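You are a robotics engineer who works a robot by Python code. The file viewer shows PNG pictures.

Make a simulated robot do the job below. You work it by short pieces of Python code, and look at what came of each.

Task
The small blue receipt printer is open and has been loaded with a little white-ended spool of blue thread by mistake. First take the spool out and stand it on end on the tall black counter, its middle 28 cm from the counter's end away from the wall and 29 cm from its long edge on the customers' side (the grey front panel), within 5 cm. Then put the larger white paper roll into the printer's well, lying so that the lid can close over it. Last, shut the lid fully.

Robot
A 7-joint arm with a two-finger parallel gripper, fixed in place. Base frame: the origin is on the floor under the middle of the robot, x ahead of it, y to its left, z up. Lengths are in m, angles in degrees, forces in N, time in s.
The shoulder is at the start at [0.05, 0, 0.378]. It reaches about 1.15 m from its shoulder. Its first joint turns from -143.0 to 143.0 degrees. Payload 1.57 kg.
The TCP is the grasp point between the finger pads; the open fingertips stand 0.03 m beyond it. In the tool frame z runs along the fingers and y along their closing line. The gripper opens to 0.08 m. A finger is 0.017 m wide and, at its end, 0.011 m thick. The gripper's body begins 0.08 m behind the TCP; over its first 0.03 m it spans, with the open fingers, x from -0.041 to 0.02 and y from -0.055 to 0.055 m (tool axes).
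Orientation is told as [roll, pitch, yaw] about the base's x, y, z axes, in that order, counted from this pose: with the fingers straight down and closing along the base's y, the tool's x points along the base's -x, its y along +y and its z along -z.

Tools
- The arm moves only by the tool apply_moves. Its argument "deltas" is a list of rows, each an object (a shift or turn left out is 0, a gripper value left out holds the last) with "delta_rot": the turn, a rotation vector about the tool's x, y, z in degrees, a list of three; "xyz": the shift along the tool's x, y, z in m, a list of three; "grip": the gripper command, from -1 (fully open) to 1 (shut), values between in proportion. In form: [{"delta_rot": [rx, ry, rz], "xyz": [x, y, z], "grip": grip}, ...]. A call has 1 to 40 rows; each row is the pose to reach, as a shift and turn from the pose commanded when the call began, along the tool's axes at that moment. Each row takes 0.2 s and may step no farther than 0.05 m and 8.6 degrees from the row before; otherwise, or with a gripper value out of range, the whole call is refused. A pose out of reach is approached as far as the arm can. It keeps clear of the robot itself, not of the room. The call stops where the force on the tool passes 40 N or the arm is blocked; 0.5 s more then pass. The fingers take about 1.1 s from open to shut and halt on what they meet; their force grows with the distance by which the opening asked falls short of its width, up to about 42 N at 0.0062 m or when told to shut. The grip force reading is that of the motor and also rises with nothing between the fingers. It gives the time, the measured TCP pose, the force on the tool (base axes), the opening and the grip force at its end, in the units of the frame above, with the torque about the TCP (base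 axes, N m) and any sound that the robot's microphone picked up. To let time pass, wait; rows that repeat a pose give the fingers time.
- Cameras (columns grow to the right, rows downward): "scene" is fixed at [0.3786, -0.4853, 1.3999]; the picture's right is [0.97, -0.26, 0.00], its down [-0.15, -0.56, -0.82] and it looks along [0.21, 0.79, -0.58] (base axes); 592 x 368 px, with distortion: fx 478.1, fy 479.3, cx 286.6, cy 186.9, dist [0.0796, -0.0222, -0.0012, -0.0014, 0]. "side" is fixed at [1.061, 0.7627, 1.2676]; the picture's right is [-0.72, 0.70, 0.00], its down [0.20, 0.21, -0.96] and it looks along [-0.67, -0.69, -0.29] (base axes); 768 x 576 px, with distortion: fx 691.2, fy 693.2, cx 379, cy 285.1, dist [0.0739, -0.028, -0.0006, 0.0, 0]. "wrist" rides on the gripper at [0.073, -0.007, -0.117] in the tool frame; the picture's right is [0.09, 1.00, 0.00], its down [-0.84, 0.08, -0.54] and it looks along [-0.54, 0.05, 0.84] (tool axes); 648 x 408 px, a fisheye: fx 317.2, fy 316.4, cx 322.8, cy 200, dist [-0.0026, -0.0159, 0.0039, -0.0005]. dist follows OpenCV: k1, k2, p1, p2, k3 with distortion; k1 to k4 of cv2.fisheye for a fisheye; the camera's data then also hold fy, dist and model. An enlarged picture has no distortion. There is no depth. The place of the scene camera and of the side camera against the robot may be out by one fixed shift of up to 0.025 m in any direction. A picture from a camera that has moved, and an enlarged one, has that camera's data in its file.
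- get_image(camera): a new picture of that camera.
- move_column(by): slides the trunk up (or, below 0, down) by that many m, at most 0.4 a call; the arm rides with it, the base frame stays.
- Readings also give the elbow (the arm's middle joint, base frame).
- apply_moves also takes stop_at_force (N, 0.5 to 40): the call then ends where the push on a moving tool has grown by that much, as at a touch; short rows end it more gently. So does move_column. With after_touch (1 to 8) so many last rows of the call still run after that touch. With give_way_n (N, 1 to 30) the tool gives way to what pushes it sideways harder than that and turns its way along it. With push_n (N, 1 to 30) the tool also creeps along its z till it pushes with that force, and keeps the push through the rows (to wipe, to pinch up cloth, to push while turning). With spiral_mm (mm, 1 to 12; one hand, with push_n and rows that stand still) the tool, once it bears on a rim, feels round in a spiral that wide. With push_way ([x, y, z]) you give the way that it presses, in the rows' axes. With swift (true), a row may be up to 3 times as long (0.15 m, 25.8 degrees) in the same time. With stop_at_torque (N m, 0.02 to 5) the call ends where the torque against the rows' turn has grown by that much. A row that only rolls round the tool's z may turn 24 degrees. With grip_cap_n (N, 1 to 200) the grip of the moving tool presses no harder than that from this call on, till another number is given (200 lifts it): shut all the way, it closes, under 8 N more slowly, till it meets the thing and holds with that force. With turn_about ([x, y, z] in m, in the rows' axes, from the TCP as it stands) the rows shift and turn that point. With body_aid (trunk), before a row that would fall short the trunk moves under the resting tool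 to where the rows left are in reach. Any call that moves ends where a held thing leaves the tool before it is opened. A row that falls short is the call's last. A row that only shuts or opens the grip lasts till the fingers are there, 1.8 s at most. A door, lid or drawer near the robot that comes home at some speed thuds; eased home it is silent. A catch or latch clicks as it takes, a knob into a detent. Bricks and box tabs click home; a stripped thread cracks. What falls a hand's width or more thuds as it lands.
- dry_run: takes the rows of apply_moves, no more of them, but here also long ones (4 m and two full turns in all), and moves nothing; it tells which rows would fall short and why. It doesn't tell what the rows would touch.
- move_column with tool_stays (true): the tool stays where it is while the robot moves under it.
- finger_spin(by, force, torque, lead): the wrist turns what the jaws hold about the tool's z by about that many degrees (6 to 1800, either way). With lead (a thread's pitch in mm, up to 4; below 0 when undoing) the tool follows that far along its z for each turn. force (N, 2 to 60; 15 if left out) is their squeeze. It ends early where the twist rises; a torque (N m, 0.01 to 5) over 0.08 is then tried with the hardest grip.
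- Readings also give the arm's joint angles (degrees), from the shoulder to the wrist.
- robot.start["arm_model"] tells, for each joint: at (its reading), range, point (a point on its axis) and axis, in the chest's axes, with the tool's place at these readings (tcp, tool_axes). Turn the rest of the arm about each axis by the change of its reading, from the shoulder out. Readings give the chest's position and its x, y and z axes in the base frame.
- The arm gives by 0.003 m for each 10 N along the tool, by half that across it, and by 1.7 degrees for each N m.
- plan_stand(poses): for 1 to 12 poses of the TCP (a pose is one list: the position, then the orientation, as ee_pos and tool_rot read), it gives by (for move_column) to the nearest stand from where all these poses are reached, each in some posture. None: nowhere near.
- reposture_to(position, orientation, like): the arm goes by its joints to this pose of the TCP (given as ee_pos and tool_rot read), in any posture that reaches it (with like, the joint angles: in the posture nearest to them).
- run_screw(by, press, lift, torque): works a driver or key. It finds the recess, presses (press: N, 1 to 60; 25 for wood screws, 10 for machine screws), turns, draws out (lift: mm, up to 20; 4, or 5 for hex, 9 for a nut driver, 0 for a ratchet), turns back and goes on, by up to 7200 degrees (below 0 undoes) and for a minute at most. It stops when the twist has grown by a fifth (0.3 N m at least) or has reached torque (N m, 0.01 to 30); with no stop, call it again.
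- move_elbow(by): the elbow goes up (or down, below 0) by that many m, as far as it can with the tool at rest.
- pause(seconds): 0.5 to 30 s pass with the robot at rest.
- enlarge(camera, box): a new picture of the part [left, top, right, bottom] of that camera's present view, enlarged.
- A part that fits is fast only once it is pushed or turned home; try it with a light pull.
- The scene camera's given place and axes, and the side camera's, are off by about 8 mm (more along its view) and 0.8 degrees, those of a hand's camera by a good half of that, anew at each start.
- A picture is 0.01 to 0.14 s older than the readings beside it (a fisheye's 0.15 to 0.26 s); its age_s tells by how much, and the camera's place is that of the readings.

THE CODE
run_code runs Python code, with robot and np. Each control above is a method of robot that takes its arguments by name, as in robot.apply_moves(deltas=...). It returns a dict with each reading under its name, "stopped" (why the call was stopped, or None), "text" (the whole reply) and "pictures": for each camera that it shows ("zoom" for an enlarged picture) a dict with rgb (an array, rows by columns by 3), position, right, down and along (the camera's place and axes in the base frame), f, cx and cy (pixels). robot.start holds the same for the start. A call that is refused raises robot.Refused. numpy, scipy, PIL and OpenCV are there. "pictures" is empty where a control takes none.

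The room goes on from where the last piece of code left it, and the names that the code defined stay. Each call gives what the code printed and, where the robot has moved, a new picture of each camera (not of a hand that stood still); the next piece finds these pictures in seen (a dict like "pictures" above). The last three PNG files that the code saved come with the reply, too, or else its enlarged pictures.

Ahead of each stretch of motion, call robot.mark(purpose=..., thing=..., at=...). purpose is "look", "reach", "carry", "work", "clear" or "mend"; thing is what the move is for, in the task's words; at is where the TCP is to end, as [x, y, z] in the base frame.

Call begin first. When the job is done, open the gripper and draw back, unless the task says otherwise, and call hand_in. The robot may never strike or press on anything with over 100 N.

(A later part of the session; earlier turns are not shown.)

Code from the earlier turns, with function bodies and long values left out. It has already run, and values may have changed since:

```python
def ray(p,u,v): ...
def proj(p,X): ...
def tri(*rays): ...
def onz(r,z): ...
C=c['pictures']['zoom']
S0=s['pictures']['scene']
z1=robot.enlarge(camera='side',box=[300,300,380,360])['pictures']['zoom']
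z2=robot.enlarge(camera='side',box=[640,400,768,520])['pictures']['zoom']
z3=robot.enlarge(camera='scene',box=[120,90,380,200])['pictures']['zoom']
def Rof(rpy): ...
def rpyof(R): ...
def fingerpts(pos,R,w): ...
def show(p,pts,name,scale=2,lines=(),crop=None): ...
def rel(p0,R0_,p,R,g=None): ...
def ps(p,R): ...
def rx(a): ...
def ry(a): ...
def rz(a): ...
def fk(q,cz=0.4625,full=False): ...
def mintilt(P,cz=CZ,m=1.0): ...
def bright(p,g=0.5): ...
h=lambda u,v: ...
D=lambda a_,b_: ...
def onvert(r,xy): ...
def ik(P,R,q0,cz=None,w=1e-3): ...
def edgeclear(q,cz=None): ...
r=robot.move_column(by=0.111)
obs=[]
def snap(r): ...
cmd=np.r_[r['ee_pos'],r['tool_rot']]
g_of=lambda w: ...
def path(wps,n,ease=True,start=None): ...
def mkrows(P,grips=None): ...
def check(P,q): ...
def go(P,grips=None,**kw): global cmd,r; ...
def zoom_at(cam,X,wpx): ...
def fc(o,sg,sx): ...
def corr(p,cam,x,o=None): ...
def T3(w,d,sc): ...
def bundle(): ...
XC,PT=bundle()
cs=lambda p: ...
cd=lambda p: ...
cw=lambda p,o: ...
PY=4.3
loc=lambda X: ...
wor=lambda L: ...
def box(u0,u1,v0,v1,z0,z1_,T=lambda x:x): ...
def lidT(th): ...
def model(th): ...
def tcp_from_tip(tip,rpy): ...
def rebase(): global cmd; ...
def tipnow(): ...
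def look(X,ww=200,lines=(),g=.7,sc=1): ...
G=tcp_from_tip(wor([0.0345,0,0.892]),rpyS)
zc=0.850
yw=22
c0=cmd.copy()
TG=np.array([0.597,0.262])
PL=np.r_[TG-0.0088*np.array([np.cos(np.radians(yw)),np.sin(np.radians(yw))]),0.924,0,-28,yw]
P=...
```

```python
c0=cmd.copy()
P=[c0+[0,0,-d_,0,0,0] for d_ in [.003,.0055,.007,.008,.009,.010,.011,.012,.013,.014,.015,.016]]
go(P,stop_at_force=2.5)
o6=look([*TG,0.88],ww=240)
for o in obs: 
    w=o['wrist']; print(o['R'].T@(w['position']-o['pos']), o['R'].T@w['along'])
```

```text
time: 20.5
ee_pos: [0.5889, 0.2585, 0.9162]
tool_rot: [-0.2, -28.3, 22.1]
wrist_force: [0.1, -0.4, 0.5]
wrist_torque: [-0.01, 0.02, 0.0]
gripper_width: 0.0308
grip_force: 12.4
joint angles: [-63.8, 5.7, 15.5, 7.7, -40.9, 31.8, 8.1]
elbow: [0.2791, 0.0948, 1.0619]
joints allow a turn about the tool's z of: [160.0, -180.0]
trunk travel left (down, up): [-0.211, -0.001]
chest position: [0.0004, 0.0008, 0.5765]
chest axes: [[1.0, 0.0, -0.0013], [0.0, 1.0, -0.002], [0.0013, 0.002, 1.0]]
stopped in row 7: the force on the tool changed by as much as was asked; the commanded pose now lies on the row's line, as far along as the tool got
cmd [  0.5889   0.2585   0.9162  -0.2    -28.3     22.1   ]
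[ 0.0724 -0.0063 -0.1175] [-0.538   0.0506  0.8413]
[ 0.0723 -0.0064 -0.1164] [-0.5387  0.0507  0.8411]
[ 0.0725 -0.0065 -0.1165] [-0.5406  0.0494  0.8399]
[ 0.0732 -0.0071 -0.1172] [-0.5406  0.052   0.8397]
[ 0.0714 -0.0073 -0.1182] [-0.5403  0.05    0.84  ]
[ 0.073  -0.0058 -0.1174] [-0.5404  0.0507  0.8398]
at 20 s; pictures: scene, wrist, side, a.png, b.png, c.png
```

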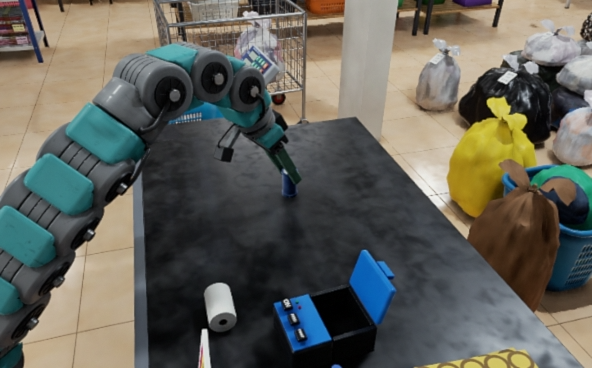

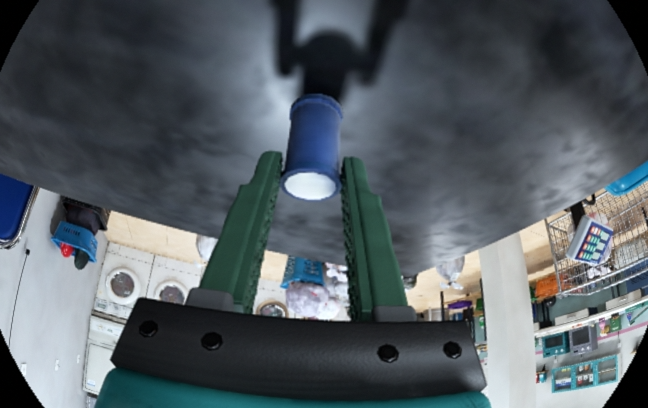

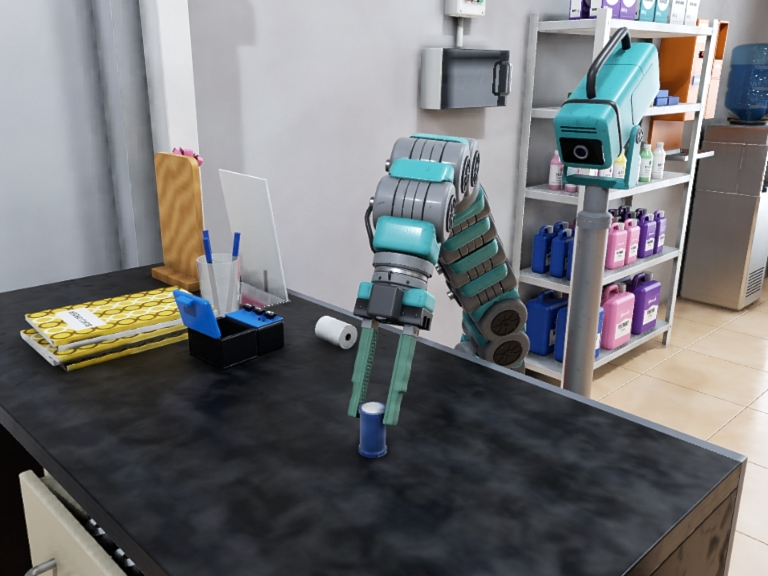

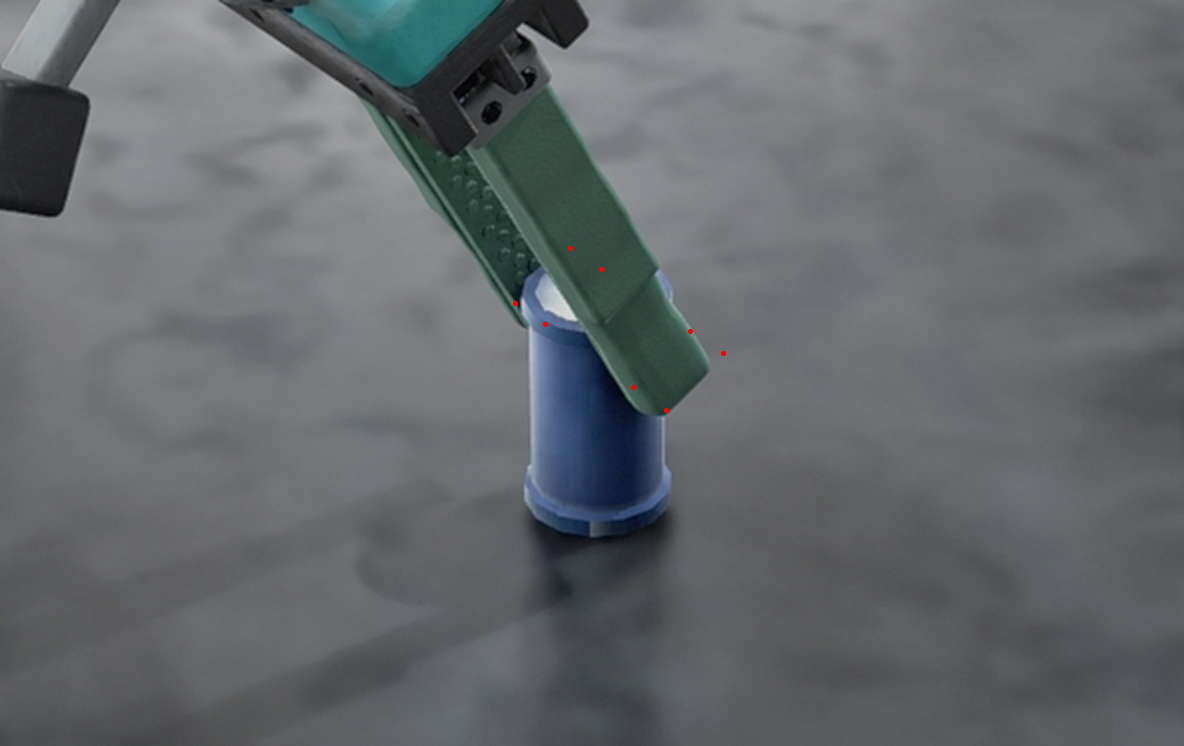

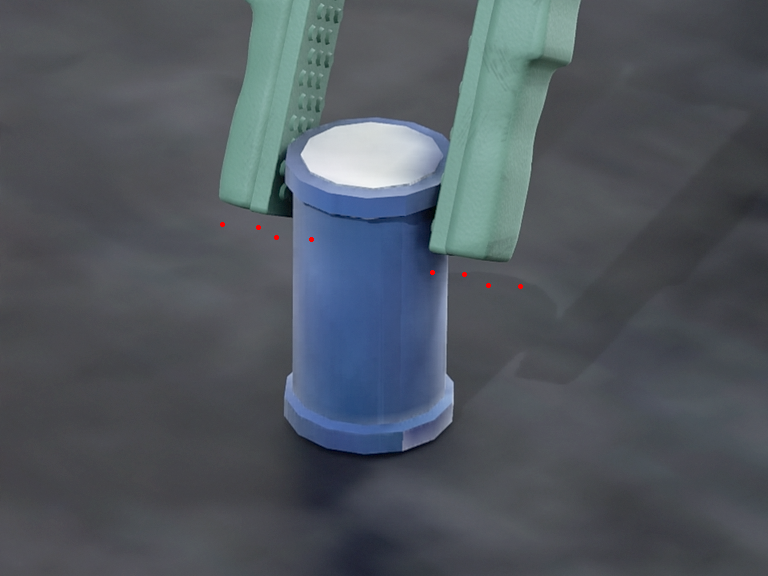

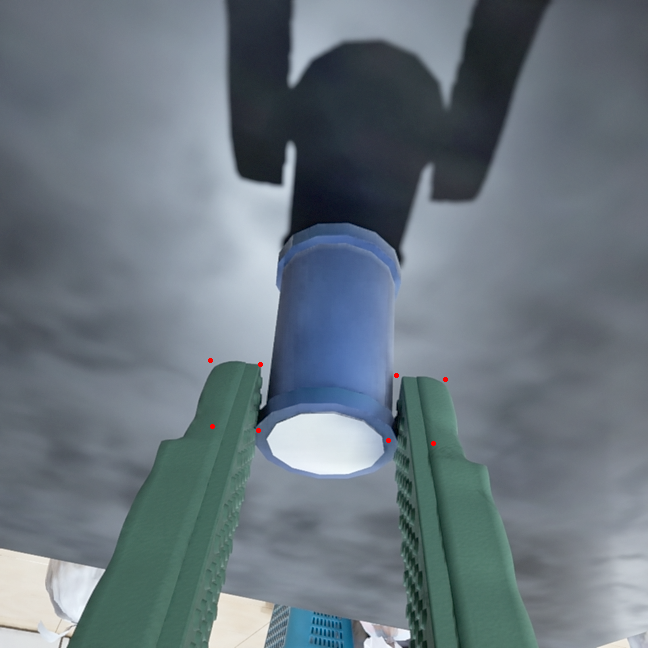

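```python
for z in(0.868,0.869,0.870):
    ea=onz(ray(cs(C),307,232),z);eb=onz(ray(cd(z1),462,355),z);print(z,ea,eb,np.linalg.norm(ea-eb),np.degrees(np.arctan2(*(eb-ea)[[1,0]]))-90)
def cyl(c_,yaw,rad=.019,L=.057):
    Rr=rz(np.radians(yaw));t=np.linspace(0,2*np.pi,40)
    return [np.array(c_)+np.stack([rad*np.cos(t),0*t+sg*L/2,rad*np.sin(t)],1)@Rr.T for sg in(-1,1)]
RC=np.array([0.421,-0.0115,0.869]);RY=1.0
show(cs(C),[],'a.png',2,cyl(RC,RY));show(cd(z1),[],'b.png',1,cyl(RC,RY))
rpyR=[0,-20,RY]
GR=tcp_from_tip(RC+[0.003,0,0.0125],rpyR)
GR1=tcp_from_tip(RC+[0.003-.009,0,0.0125+0.028],rpyR)
c0=cmd.copy()
Pn=path([c0+[-.022,-.009,0.028,0.2,0.3,0],[0.49,0.13,0.962,0,-24,11],GR1+[0.001,0.012,0.012,0,0,0.5],GR1],17)
check(Pn,r['joint angles'])
print(robot.dry_run(deltas=mkrows(list(Pn)+[GR]))['text'])
```

```text
0.868 [ 0.4211 -0.0362  0.868 ] [0.4185 0.0156 0.868 ] 0.05180147932555526 2.888450570489468
0.869 [ 0.421 -0.037  0.869] [0.4201 0.0174 0.869 ] 0.05446422797256458 0.9745556661094668
0.87 [ 0.421  -0.0379  0.87  ] [0.4217 0.0193 0.87  ] 0.05718205149229712 -0.7591925476277481
[  0.583   0.257   0.925  -0.135 -28.251  22.1  ] tip [0.596 0.262 0.898] [-64.   6.  15.   7. -40.  32.   8.] 0.0 0.156 0.01 0.1
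[  0.575   0.254   0.936  -0.046 -28.15   22.1  ] tip [0.589 0.259 0.91 ] [-64.   6.  14.   7. -40.  33.   7.] 0.0 0.16 0.014 0.1
[  0.566   0.249   0.945   0.    -27.974  22.095] tip [0.579 0.254 0.918] [-64.   5.  14.   7. -40.  34.   7.] 0.0 0.165 0.014 0.2
[  0.554   0.239   0.949   0.    -27.64   21.585] tip [0.567 0.244 0.923] [-64.   5.  14.   7. -41.  34.   9.] 0.0 0.173 0.016 0.6
[  0.542   0.222   0.954   0.    -27.083  20.167] tip [0.555 0.227 0.927] [-63.   4.  14.   8. -41.  34.  11.] 0.0 0.182 0.021 1.5
[  0.529   0.2     0.957   0.    -26.322  17.917] tip [0.541 0.204 0.93 ] [-62.   3.  13.   9. -42.  35.  13.] 0.0 0.192 0.026 2.4
[  0.514   0.173   0.96    0.    -25.43   15.162] tip [0.527 0.177 0.933] [-61.   1.  13.  10. -43.  35.  16.] 0.0 0.202 0.03 2.9
[  0.5     0.146   0.962   0.    -24.523  12.432] tip [0.512 0.149 0.934] [-59.   0.  13.  11. -44.  35.  18.] 0.0 0.212 0.031 2.9
[  0.484   0.121   0.962   0.    -23.709  10.289] tip [0.496 0.124 0.934] [-57.  -1.  13.  12. -44.  36.  20.] 0.0 0.222 0.029 2.3
[  0.466   0.097   0.961   0.    -22.807   8.32 ] tip [0.478 0.099 0.934] [-56.  -2.  13.  13. -44.  36.  22.] 0.0 0.233 0.03 2.2
[  0.447   0.074   0.96    0.    -21.886   6.45 ] tip [0.459 0.075 0.932] [-54.  -3.  13.  14. -44.  37.  24.] 0.0 0.243 0.03 2.1
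[  0.431   0.053   0.958   0.    -21.085   4.8  ] tip [0.442 0.053 0.93 ] [-53.  -4.  12.  15. -44.  37.  25.] 0.0 0.25 0.027 1.8
[  0.418   0.033   0.956   0.    -20.495   3.447] tip [0.429 0.034 0.928] [-51.  -5.  13.  15. -44.  38.  26.] 0.0 0.25 0.023 1.5
[  0.41    0.017   0.953   0.    -20.145   2.419] tip [0.421 0.018 0.925] [-50.  -6.  13.  16. -45.  38.  26.] 0.0 0.25 0.018 1.1
[  0.406   0.004   0.951   0.    -20.009   1.697] tip [0.417 0.005 0.922] [-49.  -6.  13.  16. -45.  38.  26.] 0.0 0.25 0.014 0.7
[  0.405  -0.005   0.946   0.    -20.      1.249] tip [ 0.415 -0.005  0.917] [-47.  -6.  14.  16. -46.  38.  26.] 0.0 0.25 0.011 0.4
[  0.405  -0.012   0.938   0.    -20.      1.   ] tip [ 0.415 -0.012  0.909] [-46.  -7.  14.  17. -47.  37.  26.] 0.0 0.25 0.01 0.2
every row is in reach
at 20 s; pictures: scene, wrist, side, a.png, b.png
```

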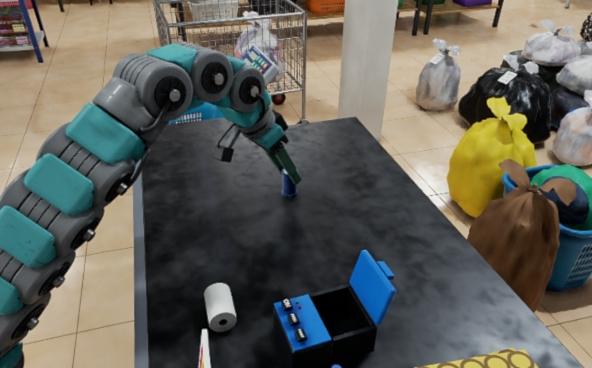

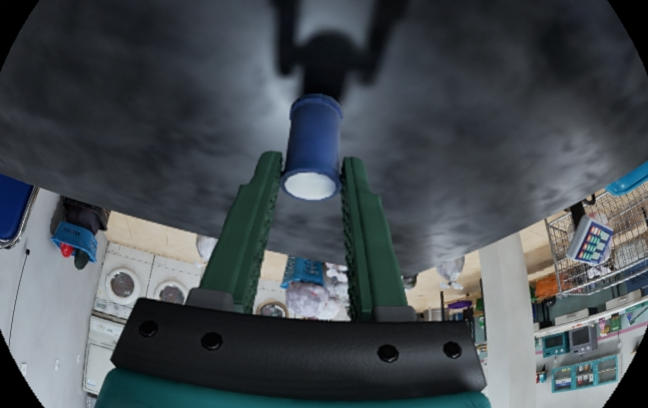

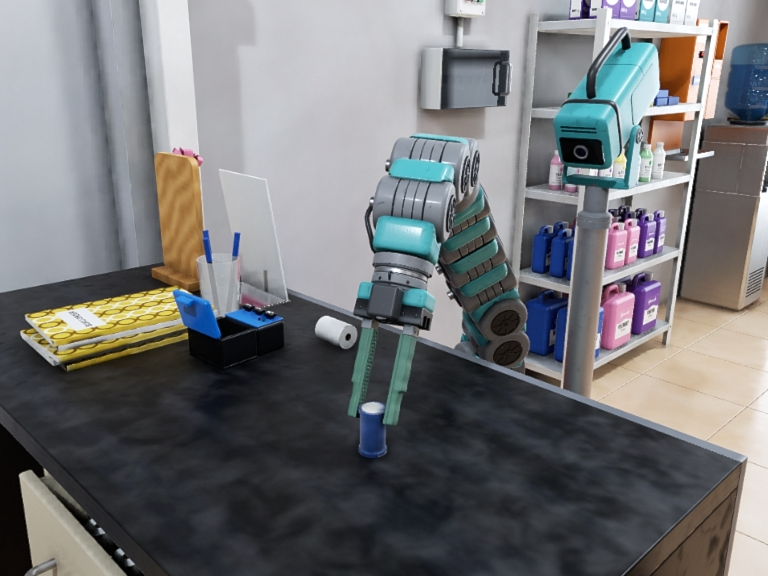

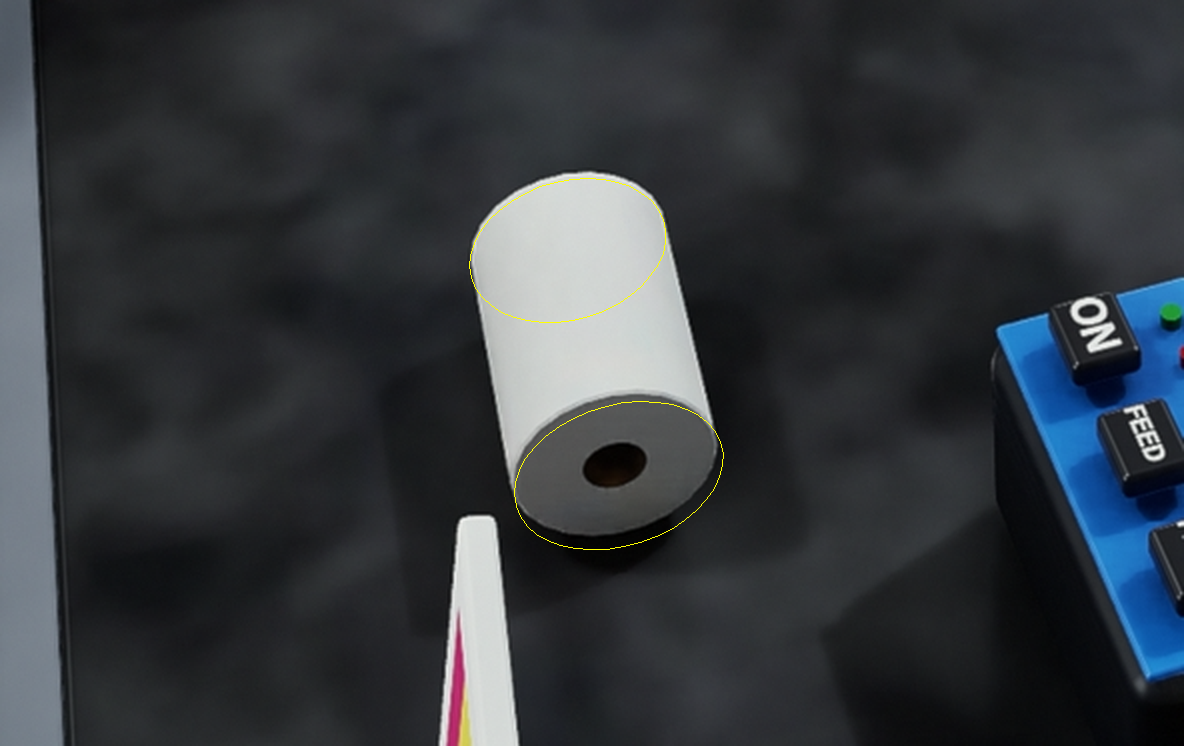

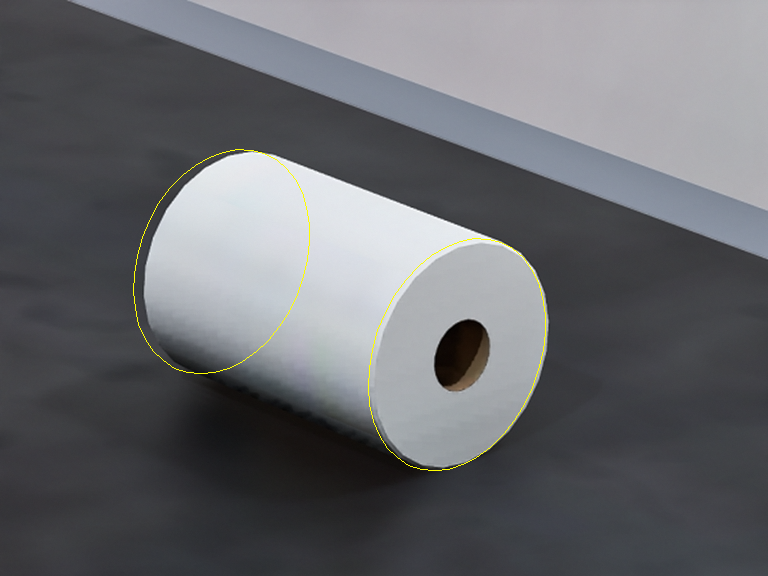

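```python
RC=np.array([0.4207,-0.0095,0.8687]);RY=0.4
rpyR=[0,-21,RY]
GR=tcp_from_tip(RC+[0.003,0,0.012],rpyR)
GR1=tcp_from_tip(RC+[0.003-.009,0,0.012+0.026],rpyR)
back=c0+[-.022,-.009,0.030,0.2,0.3,0]
robot.mark(purpose='clear',thing='spool of blue thread',at=[float(x) for x in c0[:3]])
go([cmd],[g_of(0.052)])
if r['gripper_width']>0.048:
    Pn=path([back,[0.49,0.13,0.960,0,-25,11],GR1+[0.001,0.012,0.012,0,0,0.5],GR1],17)
    robot.mark(purpose='reach',thing='white paper roll',at=[float(x) for x in GR[:3]])
    go(Pn,[g_of(0.072)]*17)
o7=look(RC+[0,0,.01],ww=240,lines=cyl(RC,RY,.0186,.056),g=1)
```

```text
time: 21.9
ee_pos: [0.5903, 0.2596, 0.9153]
tool_rot: [-0.2, -28.1, 22.1]
wrist_force: [0.6, -0.2, -0.3]
mean force: [-0.29, 0.16, 0.13]
wrist_torque: [-0.03, 0.0, 0.02]
gripper_width: 0.0517
grip_force: 0.0
joint angles: [-63.7, 5.7, 15.5, 7.8, -41.0, 31.8, 8.2]
elbow: [0.2791, 0.0948, 1.0619]
joints allow a turn about the tool's z of: [160.0, -180.0]
trunk travel left (down, up): [-0.211, -0.001]
chest position: [0.0003, 0.0008, 0.5765]
chest axes: [[1.0, 0.0, -0.0013], [0.0, 1.0, -0.0019], [0.0013, 0.0019, 1.0]]
cmd [  0.5889   0.2585   0.9162  -0.2    -28.3     22.1   ]
time: 26.4
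ee_pos: [0.4054, -0.01, 0.9337]
tool_rot: [0.0, -20.9, 0.6]
wrist_force: [-1.1, -0.3, -0.3]
wrist_torque: [0.0, 0.03, 0.03]
gripper_width: 0.072
grip_force: 0.1
joint angles: [-40.7, -6.5, 13.5, 17.8, -42.6, 35.7, 25.1]
elbow: [0.1108, -0.1144, 1.0959]
joints allow a turn about the tool's z of: [180.0, -210.0]
trunk travel left (down, up): [-0.211, -0.001]
chest position: [0.0007, 0.0008, 0.5763]
chest axes: [[1.0, 0.0, -0.0001], [0.0, 1.0, -0.0004], [0.0001, 0.0004, 1.0]]
cmd [  0.4039  -0.0096   0.9347   0.     -21.       0.4   ]
at 26 s; pictures: scene, wrist, side, a.png, b.png, c.png
```

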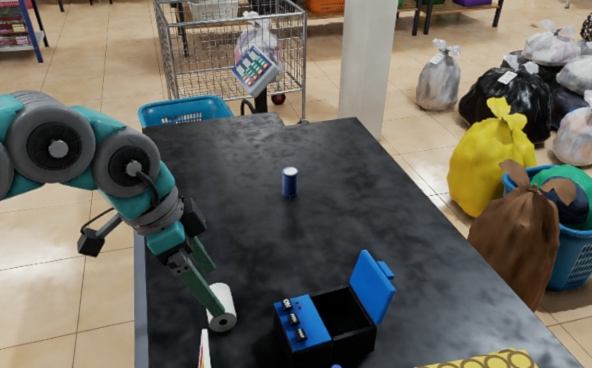

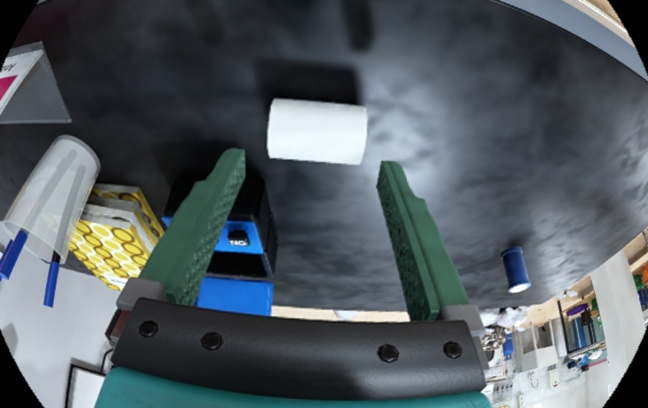

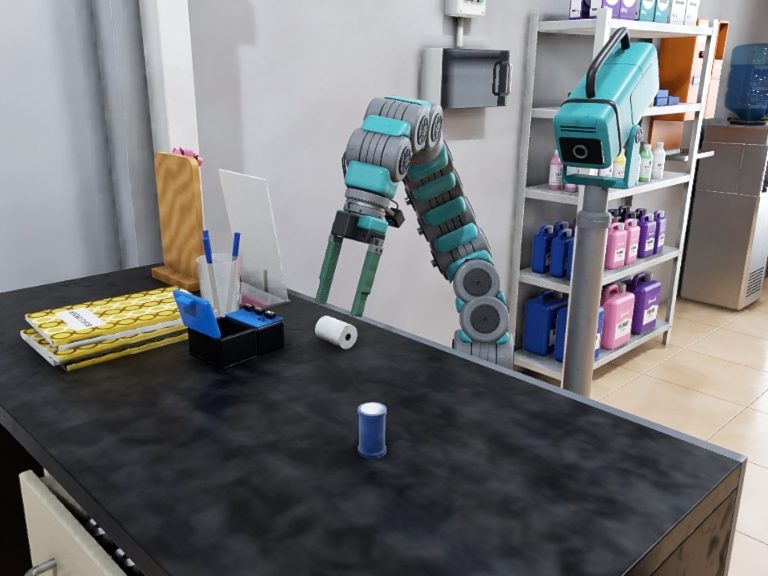

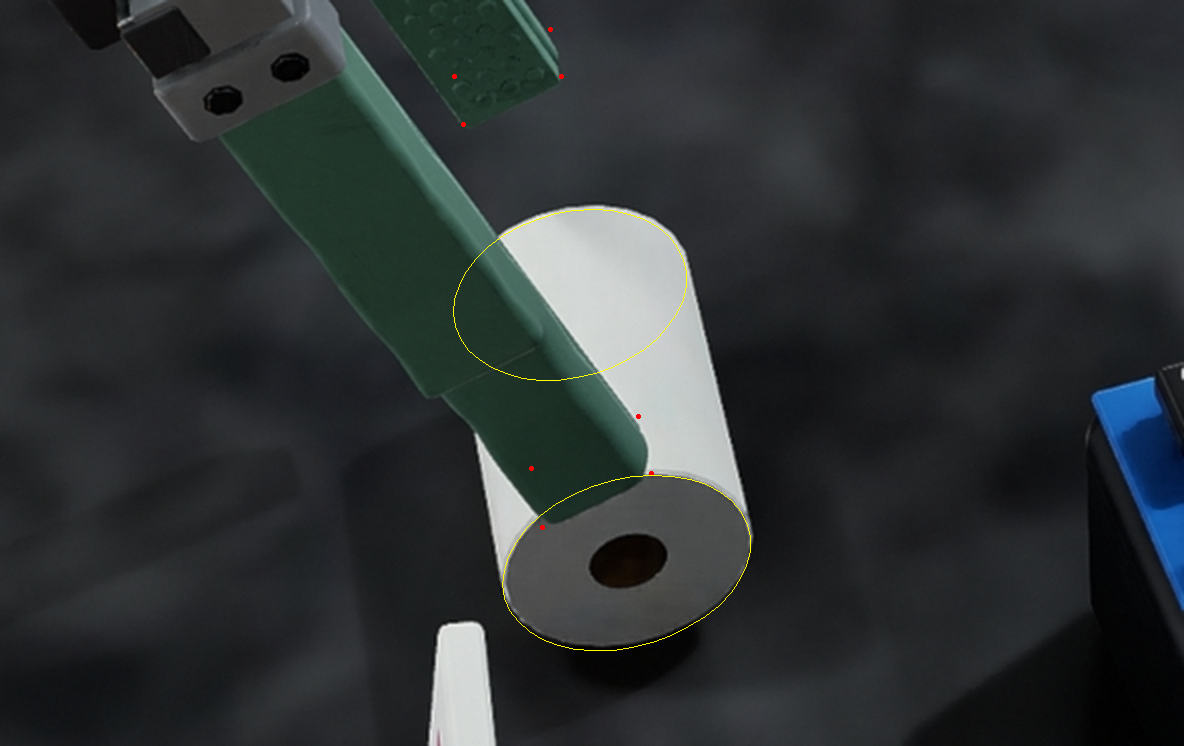

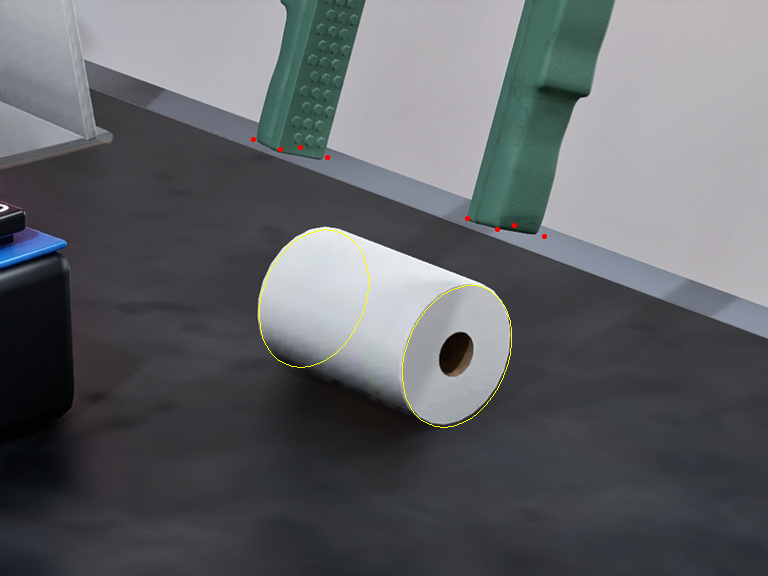

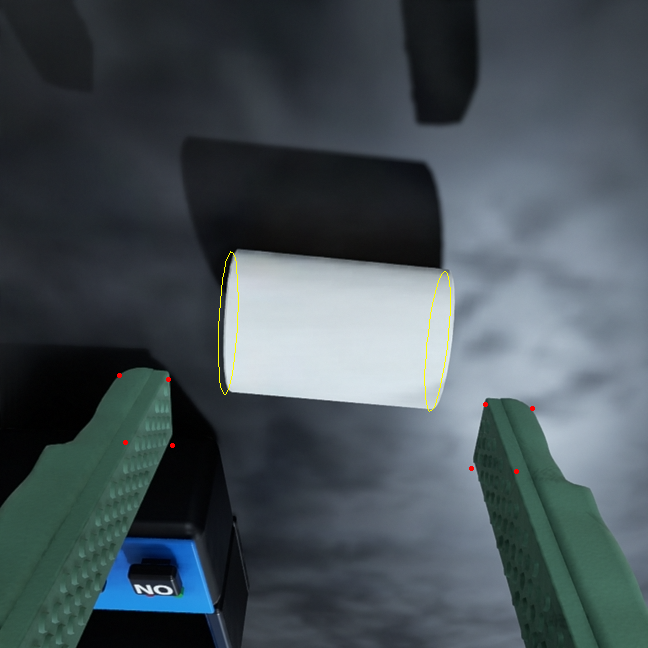

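```python
GR[1]+=0.0005
go(path([GR],4),stop_at_force=6)
print(tipnow()-RC)
if r['stopped'] is None:
    go([cmd],[1],grip_cap_n=16)
o8=look(RC+[0,0,.01],ww=240,lines=cyl(RC,RY,.0186,.056),g=1)
```

```text
time: 28.0
ee_pos: [0.4132, -0.0102, 0.9079]
tool_rot: [0.0, -20.9, 0.5]
wrist_force: [0.0, -1.2, 0.9]
wrist_torque: [0.03, 0.02, -0.02]
gripper_width: 0.072
grip_force: 0.1
joint angles: [-38.0, -6.7, 14.9, 19.4, -43.6, 34.1, 26.5]
elbow: [0.1142, -0.1215, 1.0859]
joints allow a turn about the tool's z of: [180.0, -210.0]
trunk travel left (down, up): [-0.211, -0.001]
chest position: [0.0006, 0.0008, 0.5763]
chest axes: [[1.0, 0.0, -0.0001], [0.0, 1.0, -0.0003], [0.0001, 0.0003, 1.0]]
cmd [  0.4129  -0.0091   0.9087   0.     -21.       0.4   ]
[ 0.0032 -0.0006  0.0112]
time: 29.8
ee_pos: [0.4131, -0.0104, 0.9077]
tool_rot: [-0.1, -20.9, 0.6]
wrist_force: [-0.7, 0.4, 1.4]
mean force: [-0.11, 0.34, -0.08]
wrist_torque: [0.03, -0.01, 0.01]
gripper_width: 0.0562
grip_force: 14.3
joint angles: [-38.0, -6.7, 14.9, 19.4, -43.6, 34.1, 26.4]
elbow: [0.1142, -0.1215, 1.0859]
joints allow a turn about the tool's z of: [180.0, -210.0]
trunk travel left (down, up): [-0.211, -0.001]
chest position: [0.0006, 0.0009, 0.5763]
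chest axes: [[1.0, 0.0, -0.0001], [0.0, 1.0, -0.0004], [0.0001, 0.0004, 1.0]]
cmd [  0.4129  -0.0091   0.9087   0.     -21.       0.4   ]
at 30 s; pictures: scene, wrist, side, a.png, b.png, c.png
```

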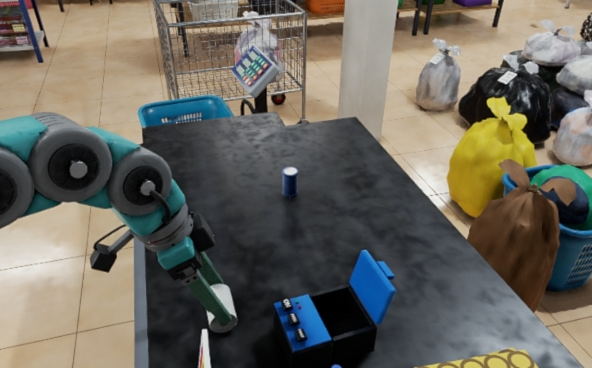

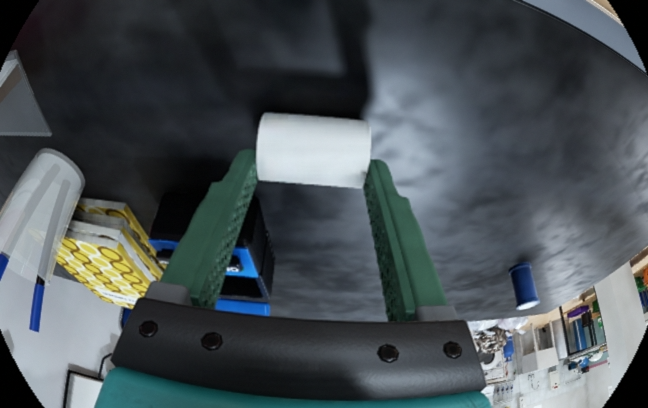

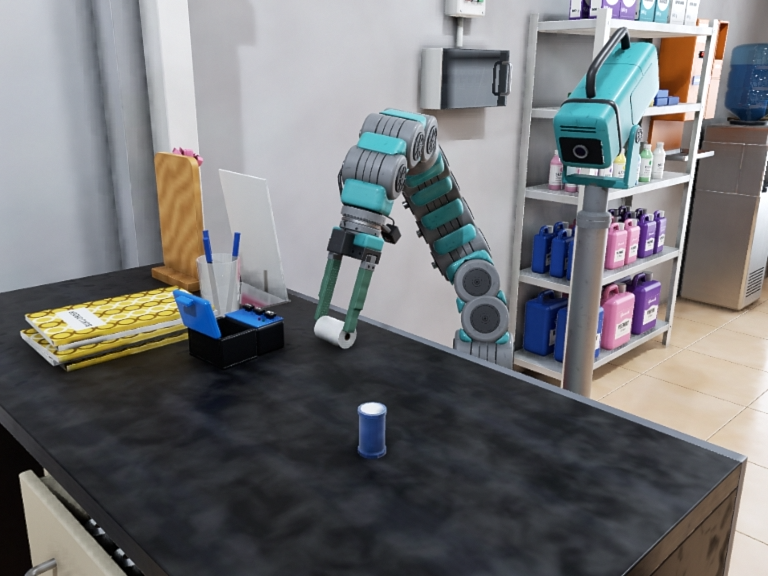

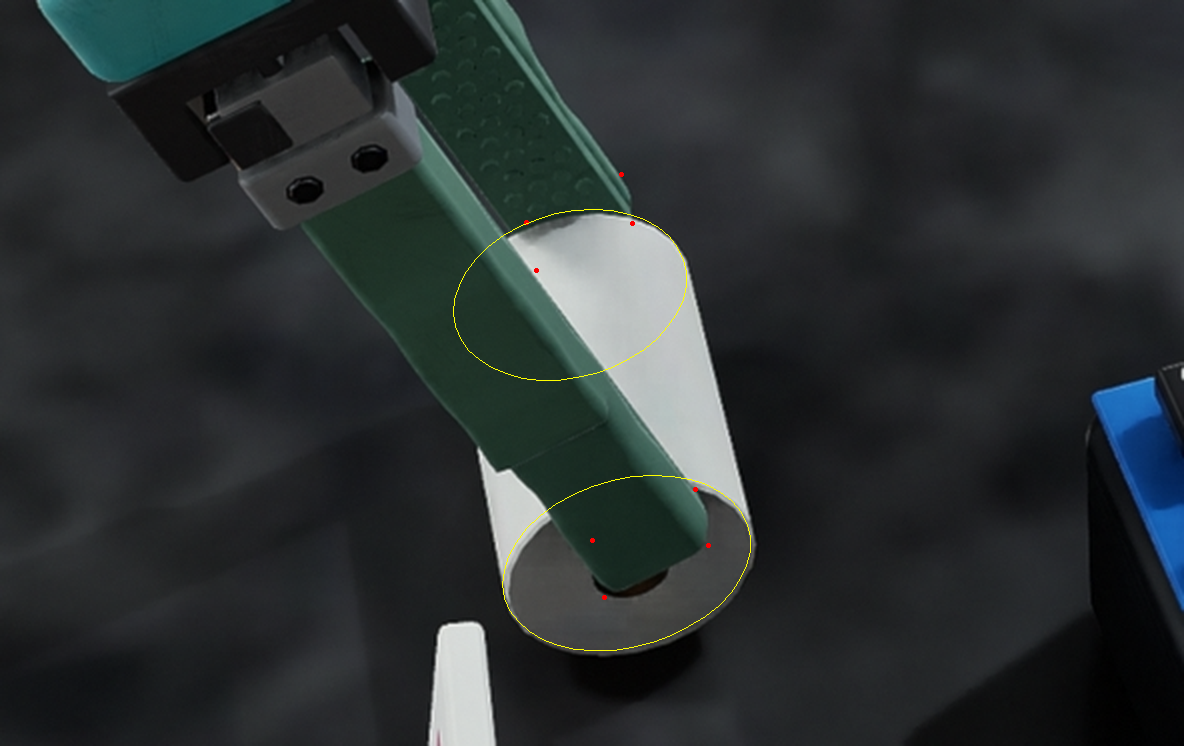

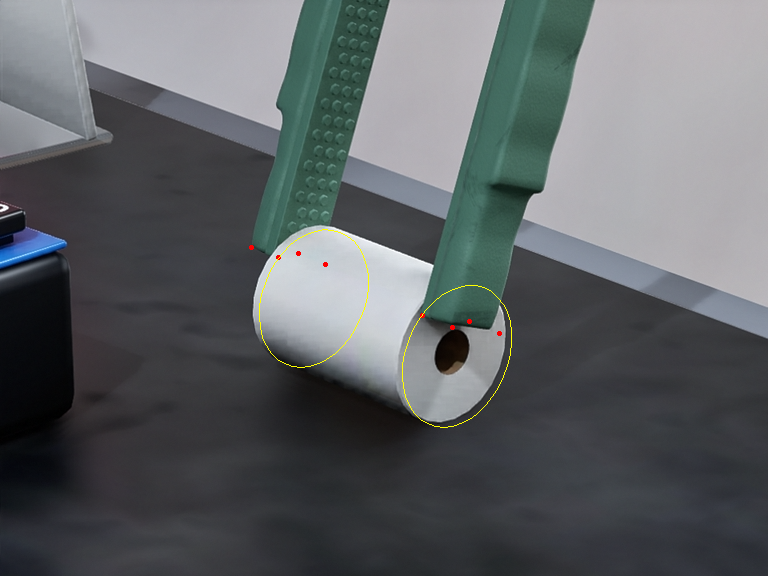

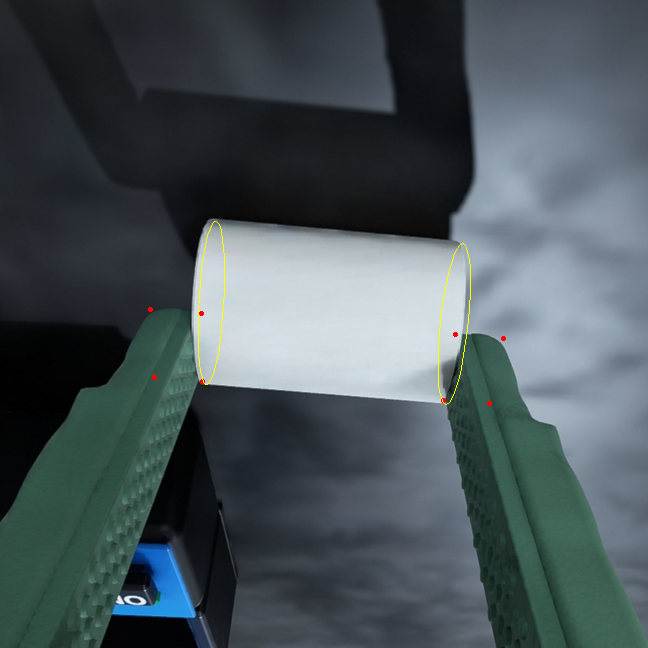

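```python
off_t=Rof(rpyR).T@np.array([-0.003,0,-0.0112])+[0,0,.03]   # roll centre in the tool frame
def tcp_for_roll(c_,rpy): return np.r_[np.array(c_)-Rof(rpy)@off_t,rpy]
cmd=(cmd+np.r_[r['ee_pos'],r['tool_rot']]*2)/3
c0=cmd.copy()
W1=tcp_for_roll(wor([0.030,0,0.922]),[0,-23.5,PY])
P=path([c0+[0.004,-0.004,0.045,0,-1,0.2],[0.455,-0.045,0.986,0,-25,2],tcp_for_roll(wor([0.012,0.004,0.947]),[0,-26.5,PY]),W1],16)
q=np.array(r['joint angles'])
for p in P:
    q,e,_=ik(p[:3],Rof(p[3:]),q); print(loc(p[:3]+Rof(p[3:])@off_t),q.round(0),round(e,4))
d=robot.dry_run(deltas=mkrows(P))['text'];print(d)
if d.startswith('every'):
    robot.mark(purpose='carry',thing='white paper roll',at=[float(x) for x in tcp_for_roll(wor([0.030,0,0.889]),[0,-21,PY])[:3]])
    go(P)
    rc=np.array(r['ee_pos'])+Rof(r['tool_rot'])@off_t;print(loc(rc))
    o9=look(wor([0.03,0,0.905]),ww=240,lines=cyl(rc,PY,.0186,.056)+box(0.002,0.058,-.034,.034,.8965,.8965),g=.8)
```

```text
[-0.1146  0.0851  0.8764] [-39.  -6.  14.  19. -43.  35.  26.] 0.0
[-0.114   0.0846  0.8868] [-40.  -6.  14.  18. -43.  35.  25.] 0.0
[-0.1128  0.0834  0.899 ] [-40.  -6.  13.  17. -42.  36.  23.] 0.0
[-0.1109  0.0814  0.9116] [-41.  -6.  13.  16. -42.  36.  22.] 0.0
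[-0.106   0.0765  0.924 ] [-42.  -5.  13.  15. -43.  37.  20.] 0.0
[-0.0945  0.0655  0.9371] [-42.  -5.  13.  14. -44.  37.  16.] 0.0
[-0.0794  0.0523  0.9462] [-42.  -4.  13.  13. -45.  37.  12.] 0.0
[-0.0642  0.0415  0.9475] [-42.  -3.  14.  12. -47.  37.   9.] 0.0
[-0.0465  0.0306  0.9475] [-42.  -3.  15.  11. -48.  37.   6.] 0.0
[-0.0278  0.0204  0.9475] [-42.  -2.  15.   9. -49.  37.   2.] 0.0
[-0.0104  0.012   0.9474] [-42.  -0.  16.   8. -49.  37.  -2.] 0.0
[0.004  0.0063 0.9472] [-42.   1.  16.   7. -49.  37.  -5.] 0.0
[0.0148 0.0033 0.9463] [-42.   2.  16.   5. -48.  37.  -8.] 0.0
[0.022  0.0015 0.9382] [-41.   2.  16.   5. -48.  38.  -9.] 0.0
[0.0268 0.0004 0.9287] [-41.   3.  17.   5. -47.  38. -10.] 0.0
[0.03  0.    0.922] [-41.   3.  17.   5. -47.  38. -10.] 0.0
every row is in reach
time: 34.2
ee_pos: [0.563, -0.0839, 0.9601]
tool_rot: [0.0, -23.3, 4.0]
wrist_force: [0.5, -0.5, -0.5]
wrist_torque: [0.04, -0.01, 0.02]
gripper_width: 0.0562
grip_force: 14.4
joint angles: [-40.8, 3.2, 17.1, 4.7, -47.2, 37.7, -10.0]
elbow: [0.2489, -0.065, 1.0866]
joints allow a turn about the tool's z of: [190.0, -160.0]
trunk travel left (down, up): [-0.211, -0.001]
chest position: [0.0012, 0.0009, 0.5763]
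chest axes: [[1.0, 0.0, -0.001], [0.0, 1.0, -0.0005], [0.001, 0.0005, 1.0]]
cmd [  0.562   -0.0847   0.9608   0.     -23.5      4.3   ]
[0.0309 0.0007 0.9212]
at 34 s; pictures: scene, wrist, side, a.png, b.png, c.png
```

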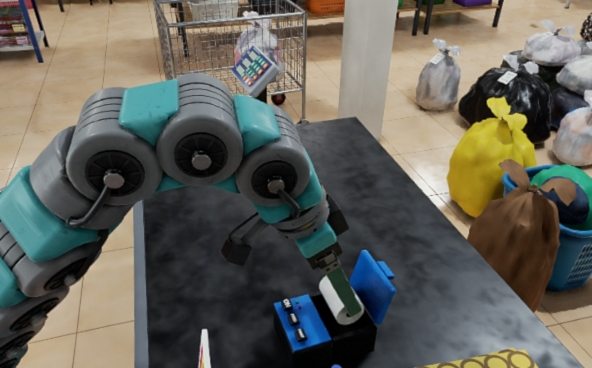

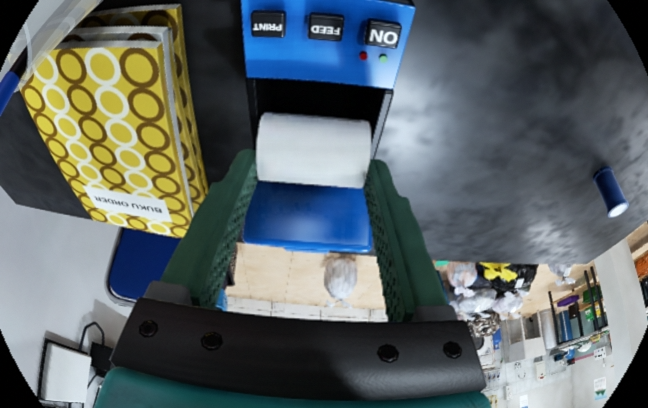

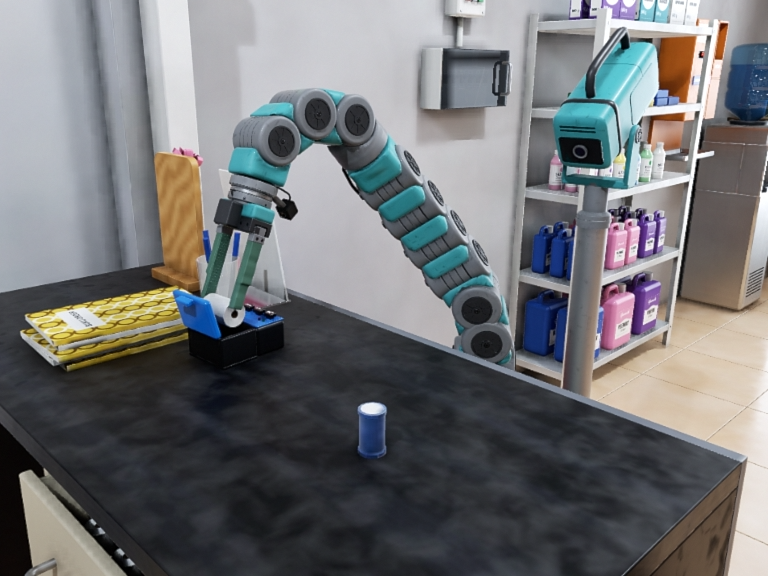

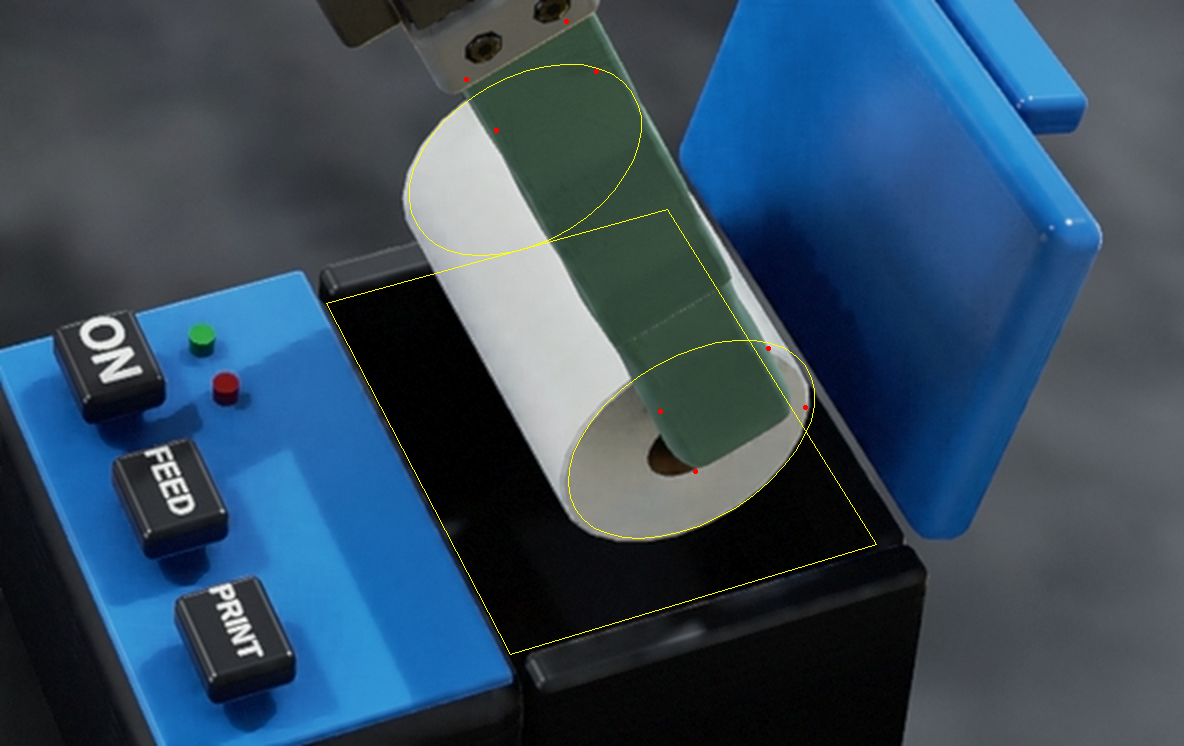

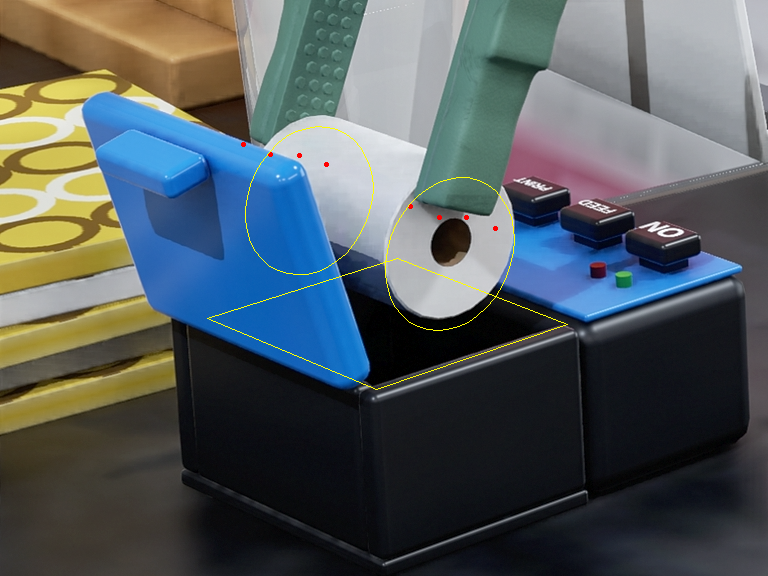

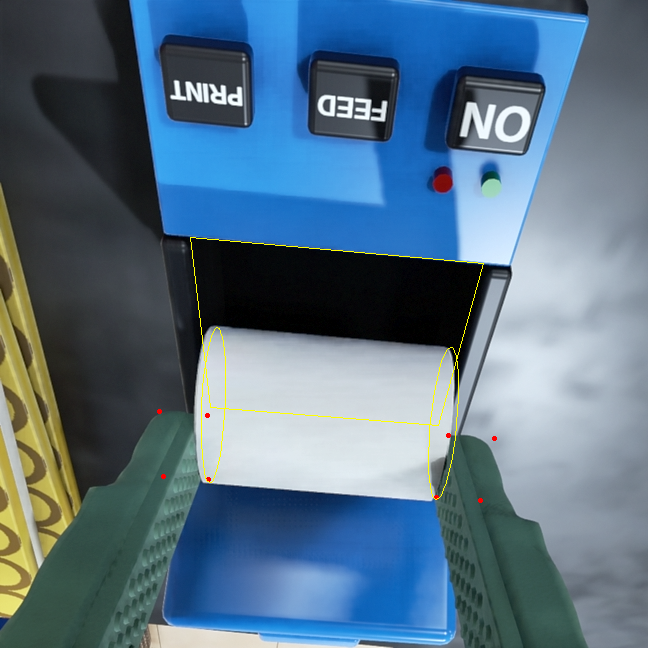

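```python
W2=tcp_for_roll(wor([0.030,0,0.8885]),[0,-21,PY])
go(path([W2],7),stop_at_force=3.5)
rc=np.array(r['ee_pos'])+Rof(r['tool_rot'])@off_t;print(loc(rc),loc(tipnow()))
o10=look(wor([0.03,0,0.90]),ww=240,g=.8,sc=2)
```

```text
time: 36.0
ee_pos: [0.5645, -0.0846, 0.9276]
tool_rot: [-0.1, -21.3, 3.9]
wrist_force: [1.0, 0.7, 1.5]
wrist_torque: [-0.03, -0.01, 0.0]
gripper_width: 0.0562
grip_force: 14.3
joint angles: [-39.2, 2.1, 18.3, 7.4, -47.7, 36.2, -5.7]
elbow: [0.2474, -0.0797, 1.0773]
joints allow a turn about the tool's z of: [180.0, -160.0]
trunk travel left (down, up): [-0.211, -0.001]
chest position: [0.0012, 0.0009, 0.5764]
chest axes: [[1.0, 0.0, -0.001], [0.0, 1.0, -0.0005], [0.001, 0.0005, 1.0]]
cmd [  0.5637  -0.0846   0.9277   0.     -21.       4.3   ]
[ 0.031  -0.0002  0.8884] [ 0.0339 -0.0002  0.8996]
at 36 s; pictures: scene, wrist, side, a.png, b.png, c.png
```

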